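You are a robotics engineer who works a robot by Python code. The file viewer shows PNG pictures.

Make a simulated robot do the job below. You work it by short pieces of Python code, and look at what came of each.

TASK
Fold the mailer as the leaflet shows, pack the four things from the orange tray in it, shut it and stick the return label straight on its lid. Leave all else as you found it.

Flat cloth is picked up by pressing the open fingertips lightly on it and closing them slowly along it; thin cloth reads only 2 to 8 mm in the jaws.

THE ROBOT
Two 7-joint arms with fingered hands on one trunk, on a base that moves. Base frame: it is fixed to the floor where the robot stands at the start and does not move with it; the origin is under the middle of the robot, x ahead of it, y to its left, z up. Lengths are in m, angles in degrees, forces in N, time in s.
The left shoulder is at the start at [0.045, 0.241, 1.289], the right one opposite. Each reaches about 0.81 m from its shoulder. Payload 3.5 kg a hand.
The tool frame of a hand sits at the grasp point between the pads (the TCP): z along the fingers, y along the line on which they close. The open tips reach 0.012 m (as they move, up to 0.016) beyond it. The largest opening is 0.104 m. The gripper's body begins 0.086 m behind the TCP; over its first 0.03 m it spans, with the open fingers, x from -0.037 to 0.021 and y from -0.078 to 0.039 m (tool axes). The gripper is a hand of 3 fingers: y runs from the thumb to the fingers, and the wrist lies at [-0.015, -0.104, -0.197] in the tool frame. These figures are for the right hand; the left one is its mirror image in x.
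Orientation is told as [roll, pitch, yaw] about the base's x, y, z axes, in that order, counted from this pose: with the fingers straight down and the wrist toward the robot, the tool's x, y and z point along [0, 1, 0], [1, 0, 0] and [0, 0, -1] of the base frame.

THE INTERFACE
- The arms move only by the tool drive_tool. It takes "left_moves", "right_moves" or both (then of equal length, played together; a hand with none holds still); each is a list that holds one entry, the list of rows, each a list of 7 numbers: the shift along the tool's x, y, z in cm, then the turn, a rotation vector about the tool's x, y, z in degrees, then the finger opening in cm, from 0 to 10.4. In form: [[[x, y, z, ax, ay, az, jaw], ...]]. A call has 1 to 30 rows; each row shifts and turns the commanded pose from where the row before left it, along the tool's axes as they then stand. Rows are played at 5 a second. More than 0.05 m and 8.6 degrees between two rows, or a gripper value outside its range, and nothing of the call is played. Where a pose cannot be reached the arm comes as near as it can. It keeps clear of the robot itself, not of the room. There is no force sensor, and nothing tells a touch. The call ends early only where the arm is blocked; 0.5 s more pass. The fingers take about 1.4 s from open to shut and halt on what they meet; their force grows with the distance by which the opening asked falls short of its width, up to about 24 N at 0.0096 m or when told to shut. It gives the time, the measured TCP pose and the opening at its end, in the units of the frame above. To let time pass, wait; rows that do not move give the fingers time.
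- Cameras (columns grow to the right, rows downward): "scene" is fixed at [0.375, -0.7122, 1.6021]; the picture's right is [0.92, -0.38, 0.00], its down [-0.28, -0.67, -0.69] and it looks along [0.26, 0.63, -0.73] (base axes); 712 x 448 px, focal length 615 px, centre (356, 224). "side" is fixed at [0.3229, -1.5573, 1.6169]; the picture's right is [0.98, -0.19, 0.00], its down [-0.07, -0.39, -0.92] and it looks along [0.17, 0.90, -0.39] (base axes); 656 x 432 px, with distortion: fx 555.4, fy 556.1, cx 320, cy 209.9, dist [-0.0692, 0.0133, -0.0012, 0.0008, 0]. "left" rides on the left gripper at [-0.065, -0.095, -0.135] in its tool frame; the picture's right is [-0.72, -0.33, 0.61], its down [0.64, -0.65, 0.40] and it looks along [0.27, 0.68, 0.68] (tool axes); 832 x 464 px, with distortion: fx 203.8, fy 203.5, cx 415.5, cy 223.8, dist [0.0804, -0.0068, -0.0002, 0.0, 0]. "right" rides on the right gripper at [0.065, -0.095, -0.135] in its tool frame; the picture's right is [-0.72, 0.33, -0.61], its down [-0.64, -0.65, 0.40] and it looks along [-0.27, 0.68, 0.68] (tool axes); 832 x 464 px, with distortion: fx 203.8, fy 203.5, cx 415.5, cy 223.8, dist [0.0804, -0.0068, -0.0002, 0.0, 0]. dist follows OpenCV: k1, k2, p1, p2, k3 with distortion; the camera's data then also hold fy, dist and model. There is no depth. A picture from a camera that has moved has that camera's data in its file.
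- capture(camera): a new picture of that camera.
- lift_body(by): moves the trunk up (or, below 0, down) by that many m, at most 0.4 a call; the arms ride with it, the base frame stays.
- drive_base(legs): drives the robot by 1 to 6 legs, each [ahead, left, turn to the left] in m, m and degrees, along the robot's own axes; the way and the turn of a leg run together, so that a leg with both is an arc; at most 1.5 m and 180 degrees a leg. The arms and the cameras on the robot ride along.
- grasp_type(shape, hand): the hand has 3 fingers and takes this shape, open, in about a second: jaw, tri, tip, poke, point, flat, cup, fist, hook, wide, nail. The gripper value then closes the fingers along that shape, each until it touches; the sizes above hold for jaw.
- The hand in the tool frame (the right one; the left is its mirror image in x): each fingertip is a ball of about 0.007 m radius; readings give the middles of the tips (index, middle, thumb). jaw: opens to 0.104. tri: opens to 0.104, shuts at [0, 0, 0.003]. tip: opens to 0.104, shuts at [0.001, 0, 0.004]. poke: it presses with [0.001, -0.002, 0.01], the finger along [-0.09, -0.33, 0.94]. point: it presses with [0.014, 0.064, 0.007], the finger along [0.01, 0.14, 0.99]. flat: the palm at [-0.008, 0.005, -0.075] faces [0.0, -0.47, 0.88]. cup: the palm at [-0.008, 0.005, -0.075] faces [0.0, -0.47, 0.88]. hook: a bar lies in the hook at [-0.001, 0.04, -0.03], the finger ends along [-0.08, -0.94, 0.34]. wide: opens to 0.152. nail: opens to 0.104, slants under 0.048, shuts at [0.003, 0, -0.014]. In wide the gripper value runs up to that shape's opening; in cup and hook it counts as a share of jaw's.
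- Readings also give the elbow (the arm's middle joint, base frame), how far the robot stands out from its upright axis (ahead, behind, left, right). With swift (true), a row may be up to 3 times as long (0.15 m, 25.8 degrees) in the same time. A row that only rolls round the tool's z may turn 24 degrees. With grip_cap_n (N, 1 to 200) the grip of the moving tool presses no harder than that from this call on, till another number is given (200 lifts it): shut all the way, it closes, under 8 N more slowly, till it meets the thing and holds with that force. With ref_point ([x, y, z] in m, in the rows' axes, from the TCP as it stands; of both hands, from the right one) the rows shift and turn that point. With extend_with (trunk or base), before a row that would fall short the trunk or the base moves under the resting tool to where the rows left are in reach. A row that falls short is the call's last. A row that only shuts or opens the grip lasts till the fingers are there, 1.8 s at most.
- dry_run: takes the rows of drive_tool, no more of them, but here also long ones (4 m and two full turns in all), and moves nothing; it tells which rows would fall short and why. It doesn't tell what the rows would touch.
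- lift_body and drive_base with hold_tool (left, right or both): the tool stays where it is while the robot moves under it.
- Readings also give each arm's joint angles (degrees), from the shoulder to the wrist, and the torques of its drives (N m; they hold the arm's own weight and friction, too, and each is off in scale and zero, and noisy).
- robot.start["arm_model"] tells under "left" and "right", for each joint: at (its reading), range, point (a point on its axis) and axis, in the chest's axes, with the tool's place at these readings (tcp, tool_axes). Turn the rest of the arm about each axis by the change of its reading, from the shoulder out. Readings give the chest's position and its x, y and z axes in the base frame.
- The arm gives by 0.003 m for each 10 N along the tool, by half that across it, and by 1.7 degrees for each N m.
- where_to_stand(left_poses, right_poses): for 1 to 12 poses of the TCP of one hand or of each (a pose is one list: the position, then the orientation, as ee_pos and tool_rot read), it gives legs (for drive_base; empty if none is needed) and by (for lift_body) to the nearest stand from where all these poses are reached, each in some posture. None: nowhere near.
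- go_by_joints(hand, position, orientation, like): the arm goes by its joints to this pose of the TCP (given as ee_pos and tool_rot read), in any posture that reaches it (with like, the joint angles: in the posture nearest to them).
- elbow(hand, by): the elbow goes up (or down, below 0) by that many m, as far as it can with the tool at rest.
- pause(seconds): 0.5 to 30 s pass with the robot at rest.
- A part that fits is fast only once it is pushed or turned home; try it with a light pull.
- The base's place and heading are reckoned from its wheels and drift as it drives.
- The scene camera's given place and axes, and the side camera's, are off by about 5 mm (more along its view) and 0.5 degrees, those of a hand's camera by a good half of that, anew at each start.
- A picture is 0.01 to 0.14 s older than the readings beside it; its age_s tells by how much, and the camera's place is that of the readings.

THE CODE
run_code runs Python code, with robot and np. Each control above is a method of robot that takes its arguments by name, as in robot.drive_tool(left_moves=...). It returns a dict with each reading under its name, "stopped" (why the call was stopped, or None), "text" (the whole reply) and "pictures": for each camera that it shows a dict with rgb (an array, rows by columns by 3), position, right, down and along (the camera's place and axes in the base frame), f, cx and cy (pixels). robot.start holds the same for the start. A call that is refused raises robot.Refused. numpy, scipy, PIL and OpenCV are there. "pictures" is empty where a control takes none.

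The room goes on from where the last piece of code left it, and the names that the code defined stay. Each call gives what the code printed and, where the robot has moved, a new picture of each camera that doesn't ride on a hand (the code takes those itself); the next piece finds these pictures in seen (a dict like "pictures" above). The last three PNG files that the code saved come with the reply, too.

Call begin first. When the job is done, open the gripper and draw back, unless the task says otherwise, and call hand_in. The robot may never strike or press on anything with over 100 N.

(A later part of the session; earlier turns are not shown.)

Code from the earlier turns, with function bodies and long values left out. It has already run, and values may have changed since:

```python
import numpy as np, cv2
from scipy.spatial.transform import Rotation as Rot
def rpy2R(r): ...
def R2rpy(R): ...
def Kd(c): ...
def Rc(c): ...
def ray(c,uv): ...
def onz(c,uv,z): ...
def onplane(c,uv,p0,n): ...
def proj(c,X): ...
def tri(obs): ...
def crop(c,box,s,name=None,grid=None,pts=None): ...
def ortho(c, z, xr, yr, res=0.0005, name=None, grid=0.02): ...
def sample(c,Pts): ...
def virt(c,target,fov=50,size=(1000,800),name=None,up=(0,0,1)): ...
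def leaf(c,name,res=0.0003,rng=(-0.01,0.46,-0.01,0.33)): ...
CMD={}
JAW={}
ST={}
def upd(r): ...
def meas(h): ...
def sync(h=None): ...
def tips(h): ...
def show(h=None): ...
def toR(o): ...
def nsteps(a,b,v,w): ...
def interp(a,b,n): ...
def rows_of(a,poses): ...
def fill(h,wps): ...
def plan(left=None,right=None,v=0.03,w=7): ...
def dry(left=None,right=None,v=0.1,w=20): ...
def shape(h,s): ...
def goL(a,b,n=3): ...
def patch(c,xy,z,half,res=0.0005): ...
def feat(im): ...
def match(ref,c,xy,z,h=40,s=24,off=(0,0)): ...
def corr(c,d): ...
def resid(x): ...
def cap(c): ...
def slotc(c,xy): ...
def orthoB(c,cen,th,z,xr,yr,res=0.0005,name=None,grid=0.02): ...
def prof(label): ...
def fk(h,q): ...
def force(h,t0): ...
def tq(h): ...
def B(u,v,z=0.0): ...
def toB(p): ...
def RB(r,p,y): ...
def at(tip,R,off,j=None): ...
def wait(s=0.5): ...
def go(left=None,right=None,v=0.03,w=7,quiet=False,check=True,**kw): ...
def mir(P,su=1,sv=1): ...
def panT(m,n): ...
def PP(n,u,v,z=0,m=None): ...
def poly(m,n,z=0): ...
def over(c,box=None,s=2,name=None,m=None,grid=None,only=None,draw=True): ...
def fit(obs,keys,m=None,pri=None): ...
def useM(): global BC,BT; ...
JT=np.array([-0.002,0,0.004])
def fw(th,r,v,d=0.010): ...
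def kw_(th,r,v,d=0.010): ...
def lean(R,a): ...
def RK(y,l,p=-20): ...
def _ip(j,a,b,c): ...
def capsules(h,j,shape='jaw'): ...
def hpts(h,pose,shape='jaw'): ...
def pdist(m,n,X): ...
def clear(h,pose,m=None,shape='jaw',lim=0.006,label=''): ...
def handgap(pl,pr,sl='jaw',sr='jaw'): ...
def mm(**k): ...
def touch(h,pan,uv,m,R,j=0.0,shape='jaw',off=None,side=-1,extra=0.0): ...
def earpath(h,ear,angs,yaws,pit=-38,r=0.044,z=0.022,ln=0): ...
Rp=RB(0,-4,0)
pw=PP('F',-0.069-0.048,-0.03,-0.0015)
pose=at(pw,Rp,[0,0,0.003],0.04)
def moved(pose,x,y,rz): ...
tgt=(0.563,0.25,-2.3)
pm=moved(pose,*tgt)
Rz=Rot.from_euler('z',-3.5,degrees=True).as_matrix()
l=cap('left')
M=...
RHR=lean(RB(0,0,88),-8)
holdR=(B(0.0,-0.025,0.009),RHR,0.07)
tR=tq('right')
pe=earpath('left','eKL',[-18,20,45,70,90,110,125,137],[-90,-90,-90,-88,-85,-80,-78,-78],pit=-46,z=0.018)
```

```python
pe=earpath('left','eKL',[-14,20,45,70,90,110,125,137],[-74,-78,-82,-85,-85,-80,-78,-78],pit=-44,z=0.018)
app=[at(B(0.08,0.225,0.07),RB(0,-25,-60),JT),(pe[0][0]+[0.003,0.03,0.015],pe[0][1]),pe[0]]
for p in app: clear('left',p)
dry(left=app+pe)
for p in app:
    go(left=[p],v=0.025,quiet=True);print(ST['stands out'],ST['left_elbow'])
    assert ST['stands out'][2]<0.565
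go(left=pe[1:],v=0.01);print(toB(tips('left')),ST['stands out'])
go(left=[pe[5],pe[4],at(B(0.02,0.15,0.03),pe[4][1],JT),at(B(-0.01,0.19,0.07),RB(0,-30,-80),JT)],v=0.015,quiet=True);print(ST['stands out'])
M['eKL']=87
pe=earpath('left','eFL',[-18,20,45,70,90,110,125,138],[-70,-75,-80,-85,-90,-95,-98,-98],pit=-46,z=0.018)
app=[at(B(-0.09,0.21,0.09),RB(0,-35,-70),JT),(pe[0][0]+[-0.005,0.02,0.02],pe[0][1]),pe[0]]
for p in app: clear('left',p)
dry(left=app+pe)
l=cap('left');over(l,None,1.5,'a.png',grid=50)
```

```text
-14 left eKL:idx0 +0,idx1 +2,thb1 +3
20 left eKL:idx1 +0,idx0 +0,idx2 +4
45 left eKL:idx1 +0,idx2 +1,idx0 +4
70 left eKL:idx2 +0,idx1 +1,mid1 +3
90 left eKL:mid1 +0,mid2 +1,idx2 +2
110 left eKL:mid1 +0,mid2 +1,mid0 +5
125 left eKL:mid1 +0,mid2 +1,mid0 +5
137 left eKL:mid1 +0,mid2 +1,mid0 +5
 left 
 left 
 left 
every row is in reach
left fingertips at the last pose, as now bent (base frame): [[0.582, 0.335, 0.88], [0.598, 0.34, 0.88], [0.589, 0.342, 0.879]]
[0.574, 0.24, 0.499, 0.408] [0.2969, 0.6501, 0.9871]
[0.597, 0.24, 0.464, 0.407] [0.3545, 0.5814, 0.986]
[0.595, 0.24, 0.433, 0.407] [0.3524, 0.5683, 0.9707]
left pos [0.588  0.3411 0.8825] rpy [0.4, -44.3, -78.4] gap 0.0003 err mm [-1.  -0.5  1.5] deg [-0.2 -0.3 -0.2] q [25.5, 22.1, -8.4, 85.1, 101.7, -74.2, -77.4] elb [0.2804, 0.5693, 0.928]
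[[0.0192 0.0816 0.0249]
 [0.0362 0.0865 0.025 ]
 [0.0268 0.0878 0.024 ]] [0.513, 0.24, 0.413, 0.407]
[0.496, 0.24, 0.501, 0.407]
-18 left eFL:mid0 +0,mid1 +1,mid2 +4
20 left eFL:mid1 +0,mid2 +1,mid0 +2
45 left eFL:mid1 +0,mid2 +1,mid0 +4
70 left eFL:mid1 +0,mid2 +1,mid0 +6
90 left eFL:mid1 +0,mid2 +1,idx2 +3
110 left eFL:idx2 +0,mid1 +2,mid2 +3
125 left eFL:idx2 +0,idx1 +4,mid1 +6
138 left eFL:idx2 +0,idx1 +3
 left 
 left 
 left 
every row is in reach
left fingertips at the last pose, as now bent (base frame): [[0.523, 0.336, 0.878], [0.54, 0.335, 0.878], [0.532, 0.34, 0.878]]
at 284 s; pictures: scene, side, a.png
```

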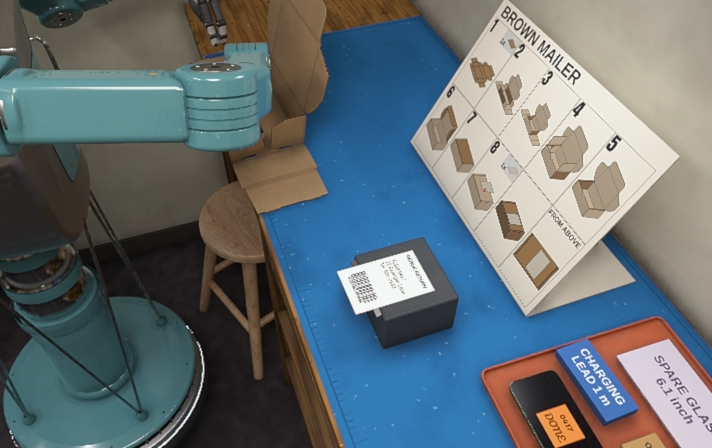

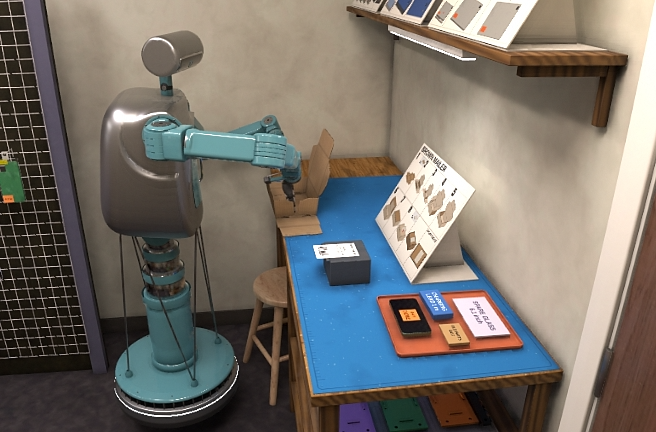

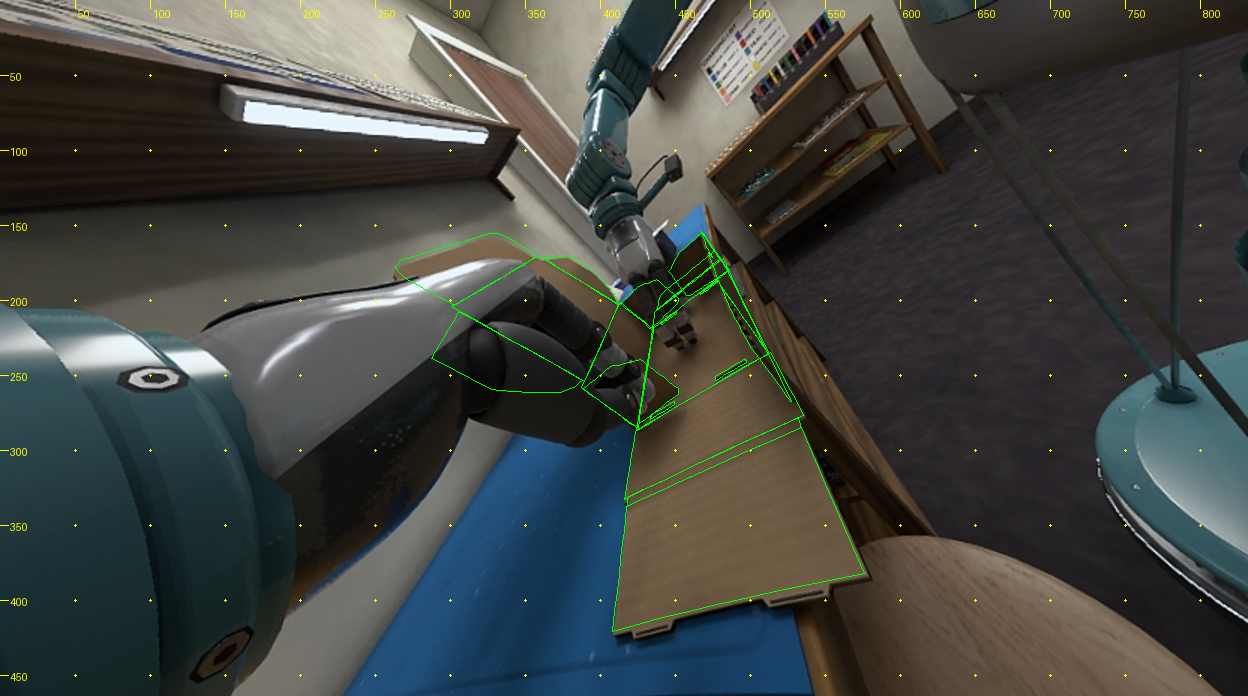

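```python
for p in app:
    go(left=[p],v=0.025,quiet=True);print(ST['stands out'],ST['left_elbow'])
    assert ST['stands out'][2]<0.565
go(left=pe[1:],v=0.01);print(toB(tips('left')),ST['stands out'])
go(left=[pe[5],pe[4],at(B(-0.025,0.15,0.03),pe[4][1],JT),at(B(-0.01,0.19,0.07),RB(0,-30,-80),JT)],v=0.015,quiet=True)
VL=at(B(0.02,0.21,0.09),RB(0,5,-35),JT*[-1,1,1])
go(left=[VL],v=0.03,quiet=True);M['eFL']=90
l=cap('left');over(l,(280,20,730,350),3.2,'a.png',grid=20)
```

```text
[0.496, 0.24, 0.516, 0.407] [0.1491, 0.6654, 0.9678]
[0.496, 0.24, 0.459, 0.407] [0.1088, 0.6035, 0.9308]
[0.496, 0.24, 0.441, 0.407] [0.1143, 0.5958, 0.9237]
left pos [0.5304 0.3404 0.8804] rpy [0.5, -46.2, -98.2] gap 0.0003 err mm [-1.  -0.   1.1] deg [-0.2 -0.3  0. ] q [29.0, 22.4, -11.6, 79.2, 108.5, -92.2, -84.1] elb [0.2957, 0.5693, 0.9325]
[[-0.0403  0.0837  0.0232]
 [-0.0224  0.0822  0.023 ]
 [-0.0307  0.0867  0.0219]] [0.519, 0.24, 0.415, 0.407]
at 296 s; pictures: scene, side, a.png
```

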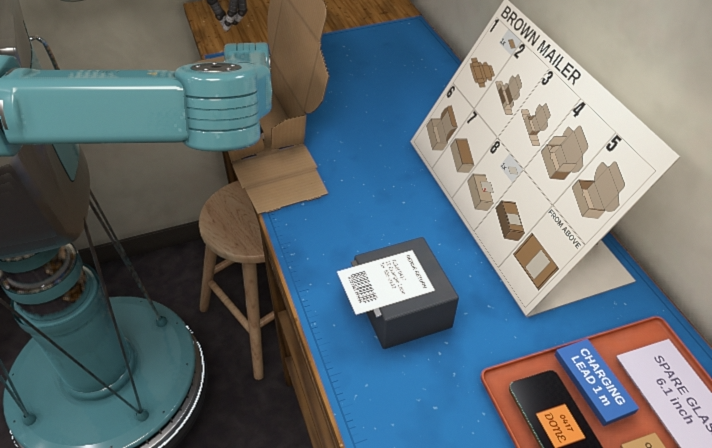

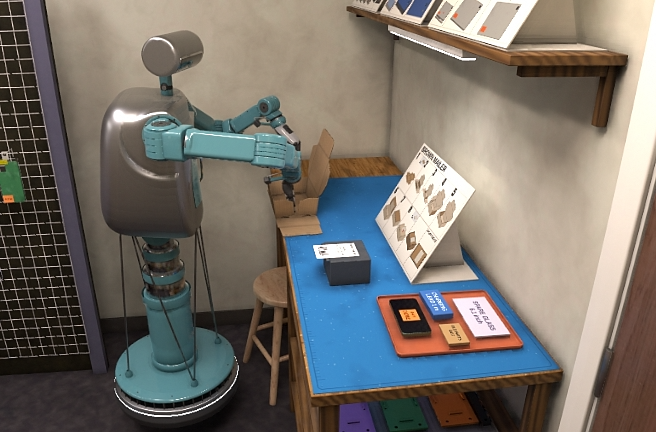

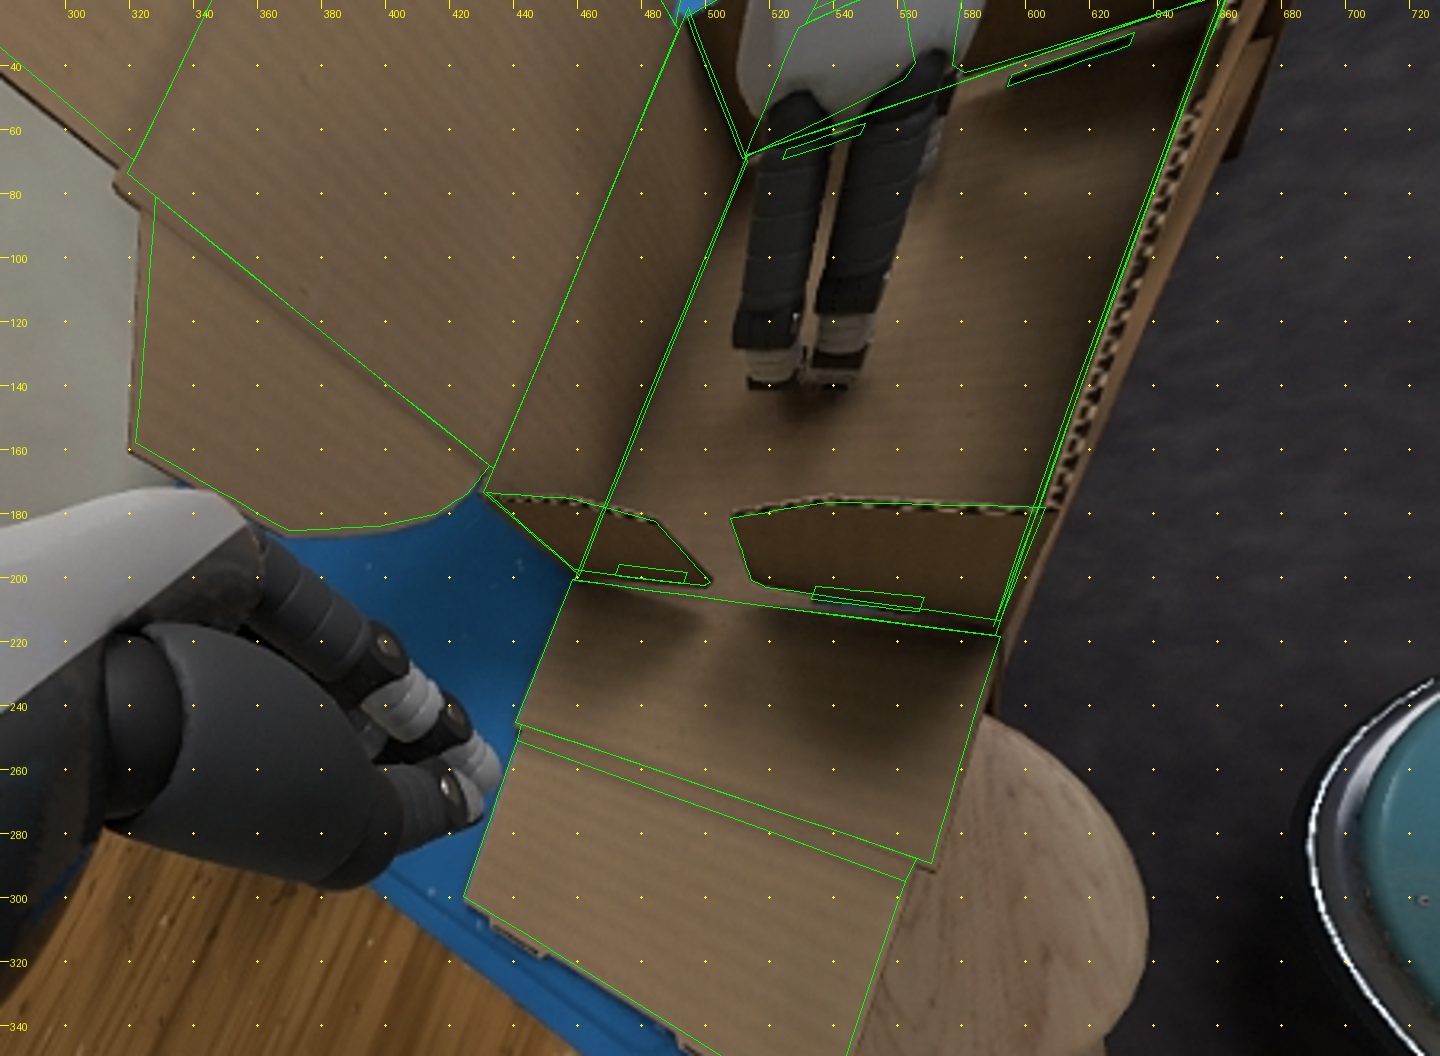

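```python
M.update(F=83,K=82,lid=-10,eKL=87,eFL=89)
go(left=[at(B(-0.08,0.24,0.12),RB(0,-15,-45),JT)],v=0.03,quiet=True)
shape('left','flat');print(ST['left_fingertips'],ST['stands out'])
MIDL=np.array([0.011,0.105,-0.018])
def sw(ph,r,u,s=1,d=0.010):
    t=np.radians(ph);return B(u,s*(0.109+r*np.cos(t)+d*np.sin(t)),-0.001+r*np.sin(t)-d*np.cos(t))
Rf=RB(0,-28,-40)
ps=[at(B(-0.11,0.19,0.06),Rf,MIDL),at(B(-0.10,0.175,-0.02),Rf,MIDL),at(B(-0.059,0.166,-0.02),Rf,MIDL)]
for p in ps: clear('left',p,shape='flat')
for ph,u,y in [(0,-0.059,-40),(18,-0.057,-40),(35,-0.04,-45),(55,-0.025,-55),(75,-0.02,-65),(90,-0.02,-70)]:
    m=mm(SL=ph);p=touch('left','SL',(u,0.166),m,RB(0,-28,y),None,'flat',MIDL);ps.append(p);clear('left',p,m,'flat',label=ph);print(toB(p[0]+p[1]@MIDL))
dry(left=ps)
```

```text
[[-0.0117, 0.094, -0.0219], [0.011, 0.1019, -0.0141], [-0.0435, 0.0543, -0.0456]] [0.496, 0.24, 0.561, 0.407]
 left 
 left 
 left 
0 left SL:mid1 +0,mid2 +1; pL:mid1 +1,mid2 +2; IL:mid1 +4,mid2 +5
[-0.059   0.166  -0.0132]
18 left SL:mid2 +0,mid1 +0,idx2 +4; pL:mid1 +1,mid2 +1; IL:mid1 +3,mid2 +5
[-0.057  0.166  0.008]
35 left SL:idx2 +0,mid2 +2,idx1 +4; pL:mid2 +6
[-0.04    0.162   0.0227]
55 left SL:idx2 +0,mid2 +1
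[-0.025   0.1499  0.0399]
75 left SL:mid2 +0,idx2 +2
[-0.02    0.1325  0.0517]
90 left eFL:mid2 +2,idx2 +6; SL:mid2 +0,idx2 +3
[-0.02    0.1181  0.056 ]
every row is in reach
left fingertips at the last pose, as now bent (base frame): [[0.517, 0.374, 0.911], [0.541, 0.372, 0.909], [0.471, 0.406, 0.914]]
at 298 s; pictures: scene, side
```

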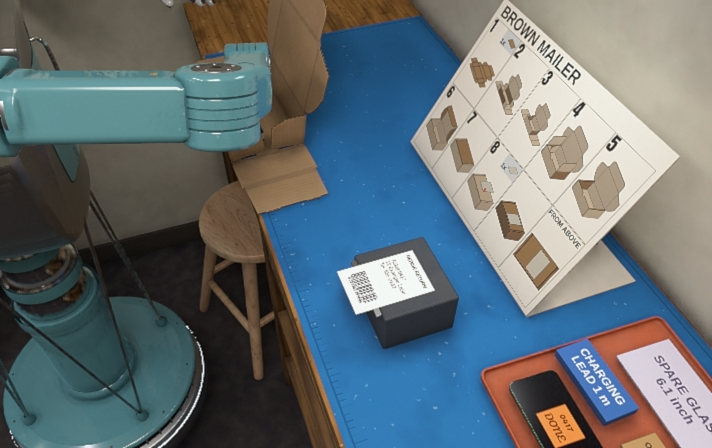

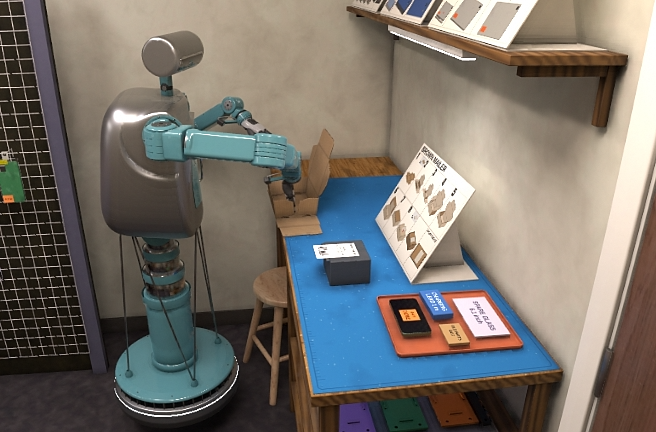

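```python
print(ST['left_elbow'])
r=upd(robot.elbow(hand='left',by=-0.08));print(r['stopped'],ST['left_elbow'],ST['stands out']);show('left');sync('left')
def goS(h,wps,v=0.025,w=7,step=0.04,**k):
    for wp in fill(h,wps):
        a=(CMD[h][0],CMD[h][1],JAW[h])
        for q in interp(a,wp,nsteps(a,wp,step,20)):
            go(**{h:[q]},v=v,w=w,quiet=True,**k)
            if ST['stands out'][2]>0.575: print('near wall',ST['stands out'],ST['left_elbow']);raise RuntimeError('wall')
    print(ST['stands out'],ST[h+'_elbow'])
goS('left',ps[:3]);print(toB(tips('left')))
go(left=ps[3:],v=0.006);print(toB(tips('left')),ST['stands out'])
M['SL']=88
over(cap('right'),None,1.5,'a.png',grid=50);over(cap('left'),None,1.5,'b.png',grid=50)
```

```text
[0.1549, 0.7072, 1.0078]
None [0.207, 0.6091, 0.9289] [0.496, 0.24, 0.462, 0.407]
left pos [0.4819 0.4948 0.9798] rpy [-0.3, -15.3, -44.7] gap 0.0 err mm [-1.1 -0.8 -0.1] deg [-0.4 -0.   0.1] q [10.7, 27.2, 27.4, 136.4, 72.9, -98.7, -22.0] elb [0.207, 0.6091, 0.9289]
[0.496, 0.24, 0.438, 0.407] [0.0266, 0.5503, 0.9342]
[[-0.081   0.1576 -0.024 ]
 [-0.0581  0.1662 -0.0181]
 [-0.1331  0.165  -0.0176]]
left pos [0.5035 0.4489 0.8461] rpy [0.3, -28.0, -69.9] gap 0.0 err mm [ 0.2  1.9 -0.7] deg [ 0.1 -0.2  0.1] q [3.3, 34.2, 5.8, 106.0, 94.5, -73.6, -68.3] elb [0.1767, 0.6312, 0.9364]
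[[-0.0449  0.1218  0.0576]
 [-0.0195  0.1197  0.0567]
 [-0.0864  0.1557  0.0583]] [0.496, 0.24, 0.479, 0.407]
at 312 s; pictures: scene, side, a.png, b.png
```

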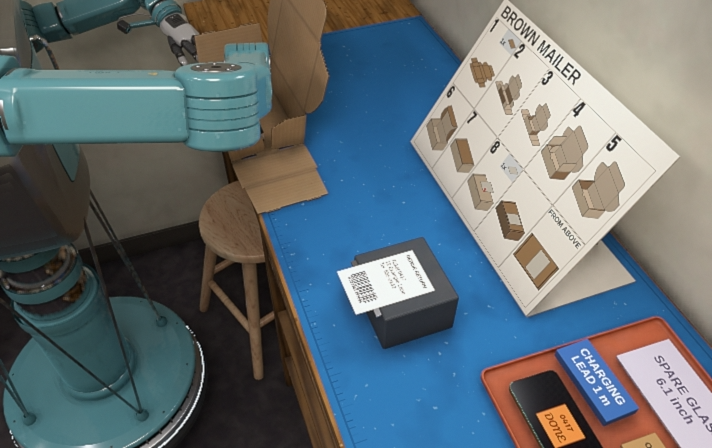

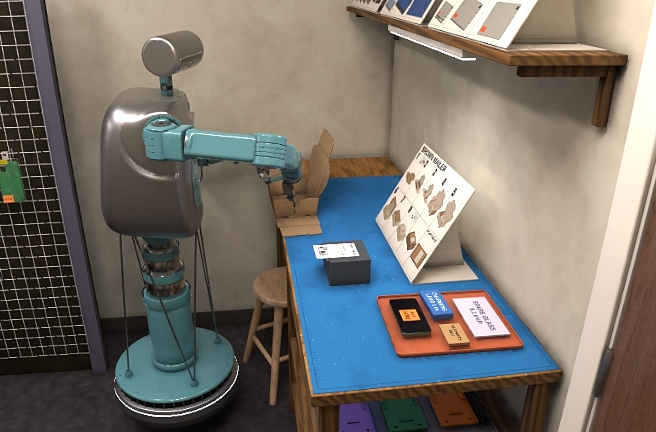

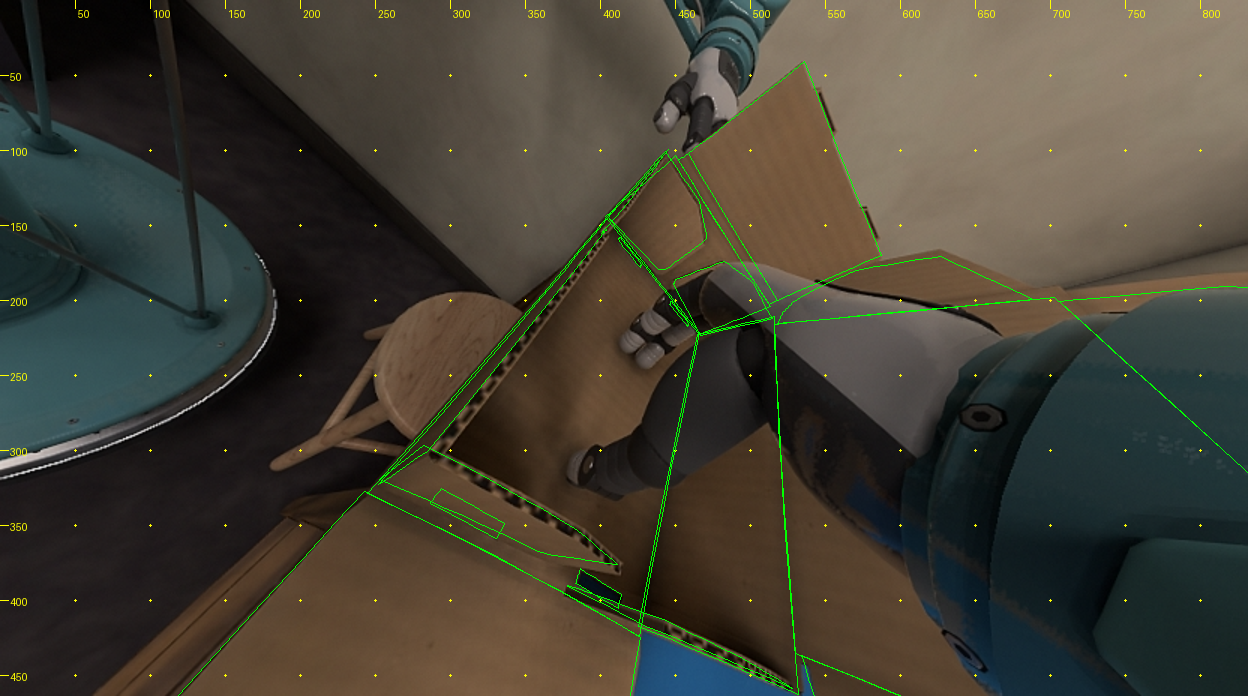

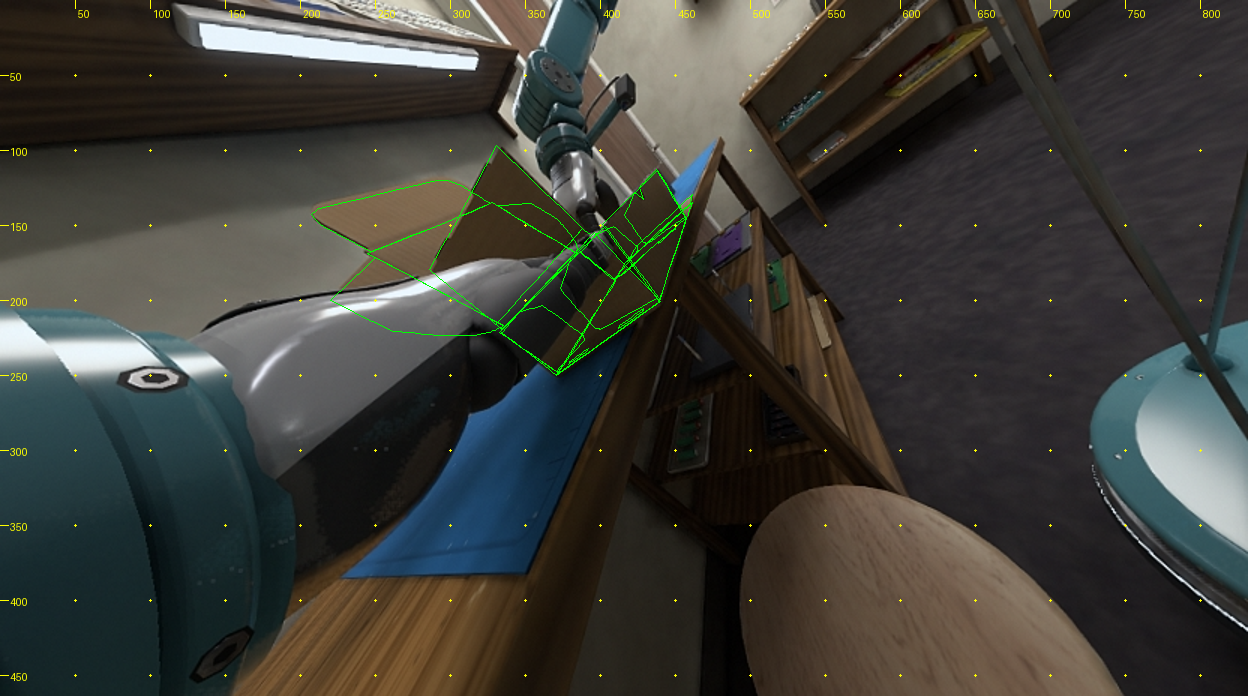

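```python
go(left=[ps[-2],ps[-3],ps[-4],at(B(-0.11,0.18,0.03),Rf,MIDL)],v=0.012,quiet=True)
goS('left',[at(B(-0.10,0.21,0.075),RB(0,-28,-55),MIDL)])
shape('left','jaw');go(left=[(None,None,0.02)],quiet=True)
M['SL']=42
rr=cap('right');l=cap('left')
over(rr,None,1.5,'a.png',grid=50);over(l,None,1.5,'b.png',grid=50)
def rollpose(h,ph,be,pit,j=None,a=0.045,zt=None,u=-0.002,pen=0.0):
    s='L' if h=='left' else 'R';sv=1 if h=='left' else -1
    m=mm(**{'S'+s:ph,'p'+s:min(90,be/2),'I'+s:be-min(90,be/2)});R=RB(0,pit,-90*sv)
    def f(j):
        return touch(h,'I'+s,(u,sv*(0.184+a)),m,R,j,'jaw',[0.002*sv,np.interp(j,[0,0.02,0.104],[0.002,0.017,0.0585]),0.004])
    return f,m
def solvej(h,f,m,lo=0.0,hi=0.104):
    s='L' if h=='left' else 'R'
    # widest-to-narrow search for the opening at which the thumb meets the outer wall from outside
    for j in np.arange(hi,lo-1e-9,-0.001):
        p=f(j);N,X,r=hpts(h,p);k=np.array([n.startswith('thb') for n in N])
        if (pdist(m,'S'+s,X[k])-r[k]).min()<0.0003: return p
    return f(lo)
def tipsof(h,p):
    return toB(np.array([p[0]+p[1]@c[2] for c in capsules(h,p[2]) if c[0] in('idx2','thb2')]))
for ph,be,pit,j in [(38,0,-60,0.015),(55,5,-60,0.02),(72,12,-60,0.03),(88,22,-60,0.045),(90,40,-58,0.055),(90,60,-52,0.06),(90,80,-42,0.06),(90,100,-30,0.06),(90,120,-15,0.055),(90,140,-5,0.04),(90,160,0,0.025),(90,180,0,0.012)]:
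    f,m=rollpose('left',ph,be,pit);p=f(j);print(np.round(tipsof('left',p)[:,1:],3).ravel(),end='');clear('left',p,m,label=(ph,be),lim=0.015)
```

```text
[0.496, 0.24, 0.526, 0.407] [0.0343, 0.6367, 0.9816]
[0.219 0.052 0.233 0.033](38, 0) left IL:mid1 +0,mid2 +6,mid0 +8
[0.188 0.09  0.205 0.066](55, 5) left IL:mid1 +0,mid2 +1,idx1 +7
[0.146 0.113 0.168 0.078](72, 12) left IL:mid1 +0,mid2 +1,idx2 +1
[0.103 0.119 0.134 0.069](88, 22) left SL:thb2 +14; pL:thb2 +14; IL:idx2 +0,mid2 +0,mid1 +6
[0.085 0.114 0.123 0.055](90, 40) left eFL:thb2 +8; eKL:thb2 +13; SL:thb2 +5; pL:thb2 +10; IL:mid2 +0,idx2 +0,mid1 +12
[0.071 0.104 0.118 0.046](90, 60) left eFL:thb2 +4; eKL:thb2 +9; SL:thb2 +0; IL:mid2 +0,idx2 +0,mid1 +15
[0.062 0.09  0.118 0.04 ](90, 80) left eFL:thb2 +4; eKL:thb2 +9; SL:thb2 +0,thb1 +13; IL:mid2 +0,idx2 +1
[0.058 0.073 0.123 0.037](90, 100) left eFL:thb2 +8; eKL:thb2 +11; SL:thb2 +5; IL:mid2 +0,idx2 +1
[0.036 0.096 0.104 0.079](90, 120) left SL:thb2 +6; pL:thb2 +0; IL:thb2 +0
[0.034 0.069 0.087 0.065](90, 140) left SL:thb2 +12,thb1 +14; pL:thb2 +6,thb1 +7; IL:thb2 +0,thb1 +7
[0.047 0.041 0.082 0.043](90, 160) left eFL:thb1 +11,thb2 +13; SL:thb1 +9,thb2 +13; pL:thb1 +3,thb2 +7,thb0 +12; IL:thb1 +0,thb2 +1,thb0 +13
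[0.051 0.022 0.07  0.025](90, 180) left eFL:thb0 +13,thb1 +15; SL:thb0 +7,thb1 +12; pL:thb0 +1,thb1 +5; IL:thb0 +0,thb1 +4
at 320 s; pictures: scene, side, a.png, b.png
```

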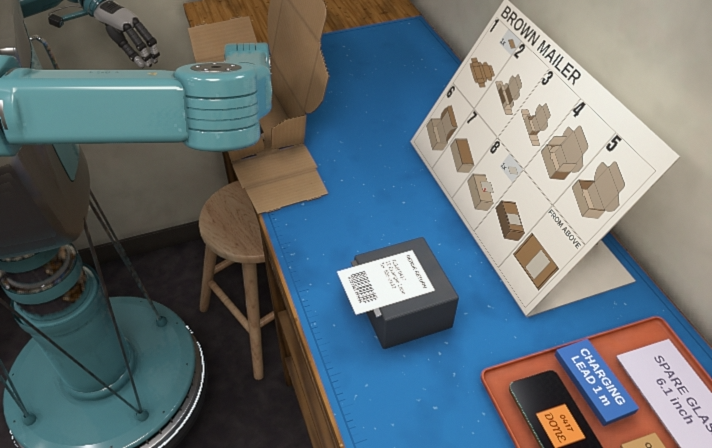

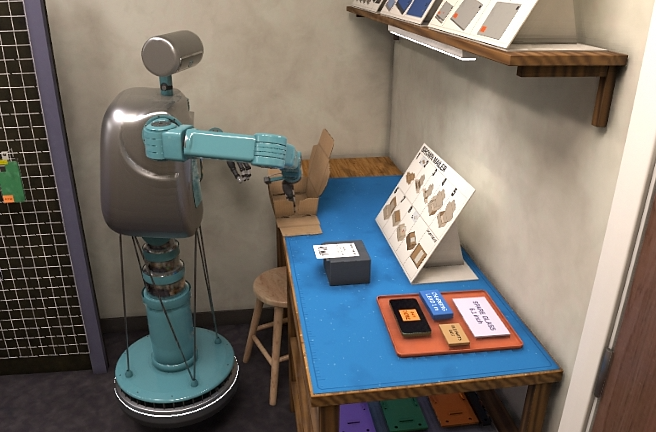

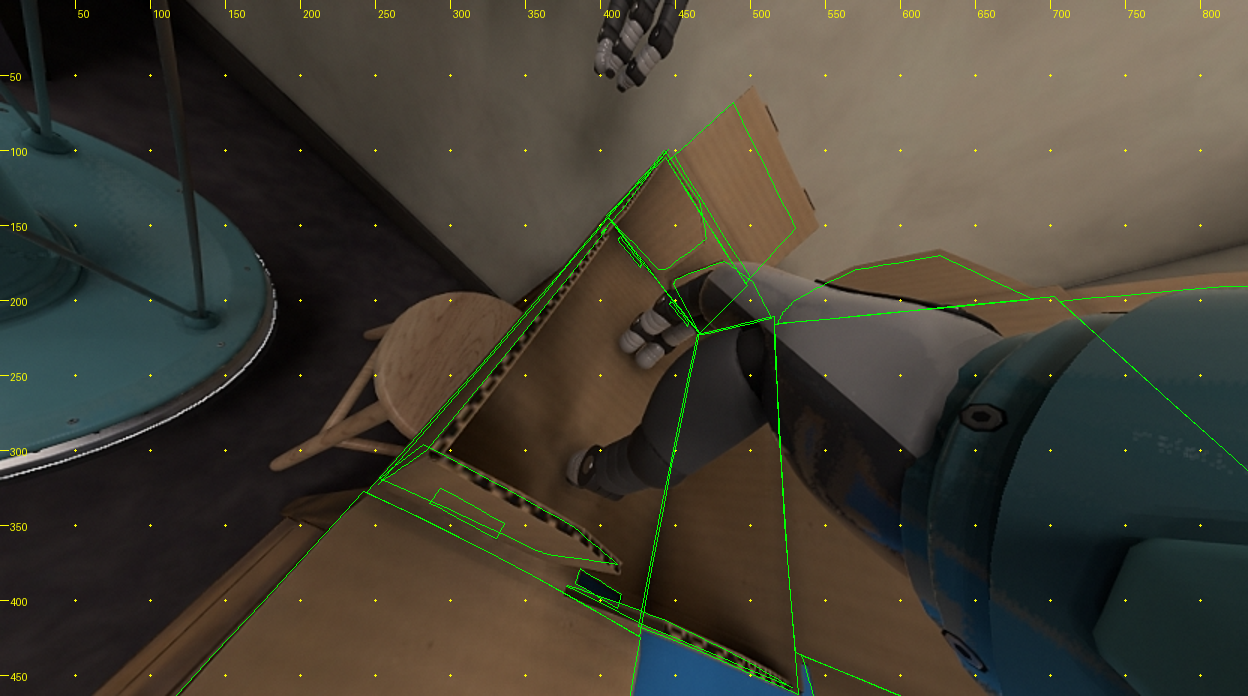

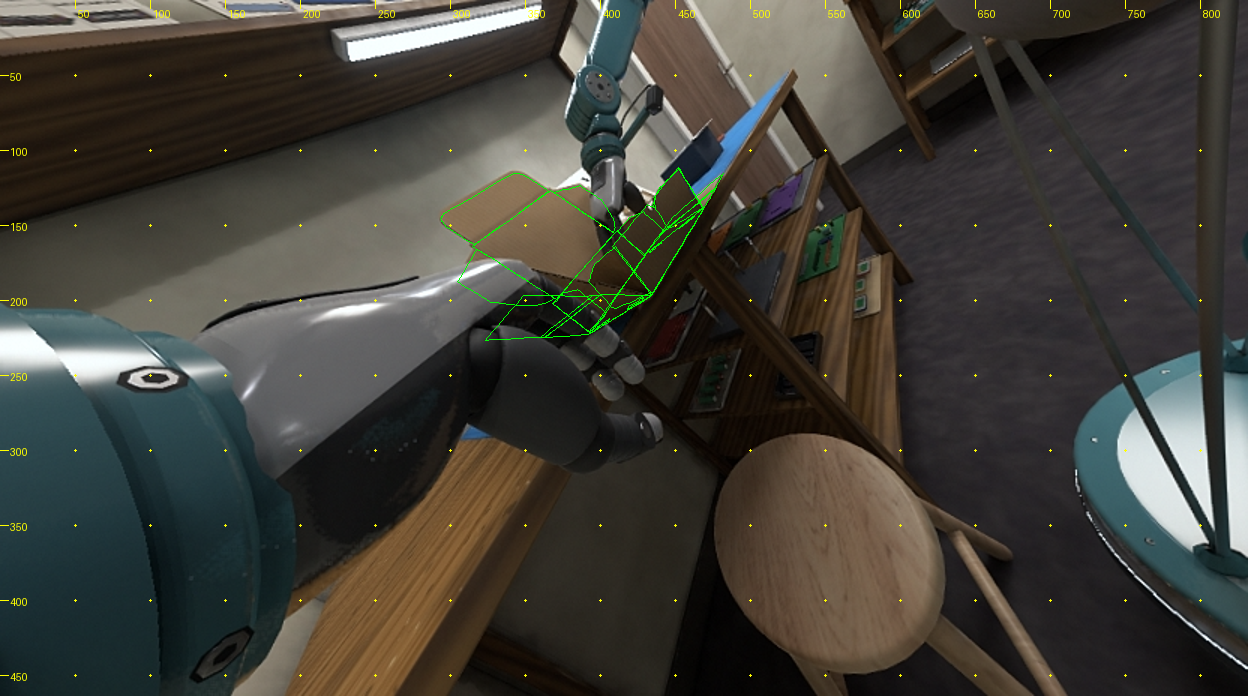

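```python
M['SL']=53
def pinchpose(h,be,a,zt,u=-0.002,ph=90,sq=0.0):
    s='L' if h=='left' else 'R';sv=1 if h=='left' else -1
    m=mm(**{'S'+s:ph,'p'+s:min(90,be/2),'I'+s:be-min(90,be/2)})
    f=PP('I'+s,u,sv*(0.184+a),-0.010,m);t=PP('S'+s,u,sv*(0.109+zt),-0.010,m)
    d=toB(f)-toB(t);pit=-np.degrees(np.arctan2(d[2],-sv*d[1]));j=max(0,np.linalg.norm(d)-0.014-sq)
    R=RB(0,pit,-90*sv);return at((f+t)/2,R,[0.001*sv,0,0.0035],j),m,pit
holdR=(B(0.0,-0.045,0.009),RHR,0.03);clear('right',holdR,lim=0.01)
PA=[]
for ph,be,pit,j in [(45,0,-60,0.02),(60,5,-60,0.02),(74,12,-60,0.03),(88,22,-60,0.045),(90,40,-57,0.055)]:
    f,m=rollpose('left',ph,be,pit);p=f(j);PA.append(p);print(handgap(p,holdR),end='');clear('left',p,m,label=(ph,be),lim=0.008)
PBs=[]
for be,a,zt in [(60,.045,.046),(80,.045,.042),(100,.045,.038),(120,.045,.033),(140,.046,.029),(155,.046,.026),(168,.046,.024),(180,.046,.022)]:
    p,m,pit=pinchpose('left',be,a,zt);PBs.append(p);print(round(pit),round(p[2],3),handgap(p,holdR),end='');clear('left',p,m,label=be,lim=0.005)
app=[at(B(-0.11,0.25,0.08),RB(0,-45,-70),JT),at(B(-0.01,0.26,0.07),RB(0,-55,-88),JT),PA[0]]
for p in app: clear('left',p,lim=0.01)
dry(left=app+PA+PBs)
```

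```text
right base:idx2 -3,thb2 +0,mid2 +0; eFR:thb0 +10; TABLE:idx2 +0
('idx2', 'mid0', 195)(45, 0) left IL:mid1 +0,mid2 +3
('idx2', 'mid0', 171)(60, 5) left IL:mid1 +0,mid2 +1,idx2 +6
('idx2', 'mid0', 139)(74, 12) left IL:mid1 +0,idx2 +1,mid2 +1
('idx2', 'mid0', 103)(88, 22) left IL:idx2 +0,mid2 +0,mid1 +6
('mid2', 'mid0', 84)(90, 40) left SL:thb2 +6; IL:mid2 +0,idx2 +0
-51 0.061 ('mid2', 'mid0', 67)60 left SL:thb2 +1; IL:mid2 -1,idx2 +0
-40 0.06 ('mid1', 'mid0', 55)80 left eFL:thb2 +5; SL:thb2 +1; IL:mid2 -1,idx2 +0
-31 0.056 ('mid1', 'mid0', 43)100 left eFL:thb2 +5; SL:thb2 +1; IL:mid2 -1,idx2 +0
-22 0.049 ('mid1', 'mid0', 37)120 left eFL:thb2 +4; SL:thb2 +1; IL:mid2 -1,idx2 +0
-13 0.039 ('mid1', 'mid0', 38)140 left eFL:thb2 +3; SL:thb2 +0; IL:mid2 -2,idx2 -1
-7 0.03 ('mid0', 'mid0', 41)155 left eFL:thb2 +2; SL:thb2 -1; IL:mid2 -3,idx2 -2
-3 0.02 ('mid0', 'mid0', 44)168 left eFL:thb2 +1; eKL:thb2 +5; SL:thb2 -2,thb1 +3; IL:mid2 -4,idx2 -2
0 0.011 ('mid0', 'mid0', 50)180 left eFL:thb2 +0,idx2 +3,thb1 +5; eKL:mid2 +3,thb2 +4; SL:thb2 -4,thb1 +1,mid2 +3; IL:mid2 -5,idx2 -3,thb2 +4
 left 
 left 
 left 
every row is in reach
left fingertips at the last pose, as now bent (base frame): [[0.553, 0.343, 0.877], [0.57, 0.343, 0.877], [0.559, 0.378, 0.878]]
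at 320 s; pictures: scene, side
```

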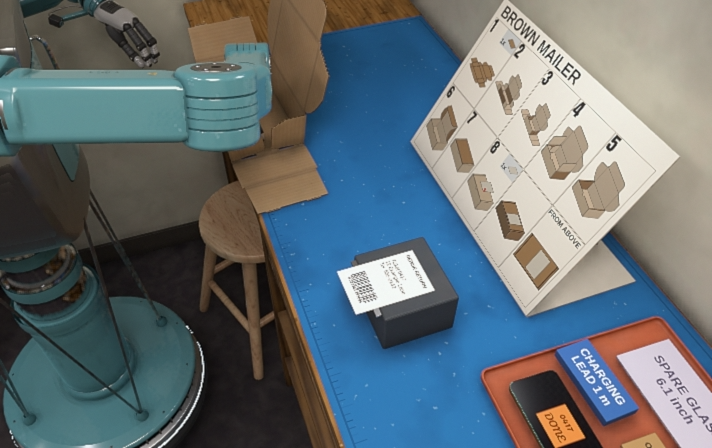

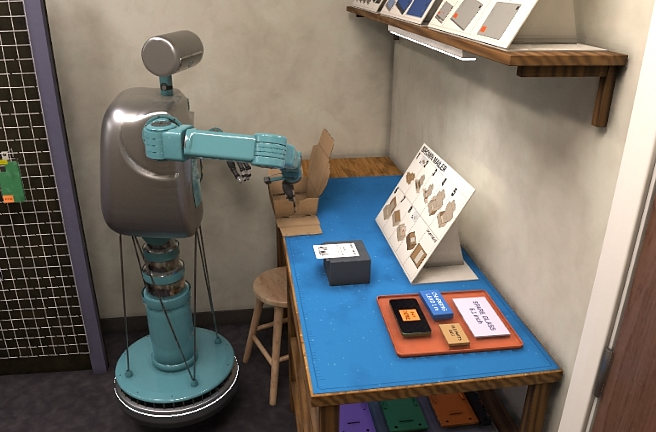

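```python
go(right=[(B(0.0,-0.025,0.02),)],v=0.008,quiet=True)
go(right=[(B(0.0,-0.04,0.022),None,0.03)],v=0.01,quiet=True);tR=tq('right')
go(right=[(B(0.0,-0.04,0.0),)],v=0.006);print(force('right',tR),toB(tips('right')))
goS('left',app)
tL=tq('left')
go(left=PA[1:],v=0.008,w=4);print(toB(tips('left')),force('left',tL))
M.update(SL=90,pL=20,IL=20);over(cap('right'),(250,0,650,300),3,'a.png',grid=50)
go(left=PBs[:3],v=0.005,w=3);print(toB(tips('left')),force('left',tL))
M.update(SL=90,pL=50,IL=50);over(cap('right'),(250,0,650,300),3,'b.png',grid=50);over(cap('left'),(250,50,650,400),3,'c.png',grid=50)
```

```text
right pos [0.56   0.213  0.8673] rpy [-8.1, -0.2, 88.3] gap 0.0322 err mm [-2.9 -0.6 11.3] deg [-0.1 -0.1  0.2] q [97.3, 26.2, -113.2, 100.1, 88.4, -29.2, -18.2] elb [0.4526, -0.1299, 1.1724]
[-1.4168  0.5955 18.1724] [[-0.0073 -0.0193  0.0083]
 [ 0.0088 -0.0198  0.0084]
 [-0.0043 -0.0647  0.0077]]
[0.512, 0.24, 0.521, 0.42] [0.3151, 0.6096, 0.9691]
left pos [0.5573 0.3625 0.9437] rpy [0.2, -56.7, -90.3] gap 0.055 err mm [-1.3  2.2  0.3] deg [ 0.3 -0.1 -0.3] q [29.3, 24.8, -7.2, 80.9, 119.3, -87.0, -80.3] elb [0.2976, 0.585, 0.9408]
[[-0.0113  0.0853  0.1158]
 [ 0.0055  0.0863  0.1131]
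 [-0.0051  0.1254  0.057 ]] [0.3531 5.4823 0.972 ]
left pos [0.5587 0.3431 0.9156] rpy [0.4, -30.2, -90.2] gap 0.055 err mm [-0.9 -0.2  1.8] deg [ 0.3 -0.3 -0.1] q [35.1, 30.7, -19.5, 93.2, 99.5, -80.3, -65.2] elb [0.3128, 0.6074, 0.9654]
[[-0.0092  0.0573  0.0736]
 [ 0.0069  0.0573  0.0739]
 [-0.0037  0.1179  0.0395]] [-1.4603  3.0002  3.2055]
at 338 s; pictures: scene, side, a.png, b.png, c.png
```

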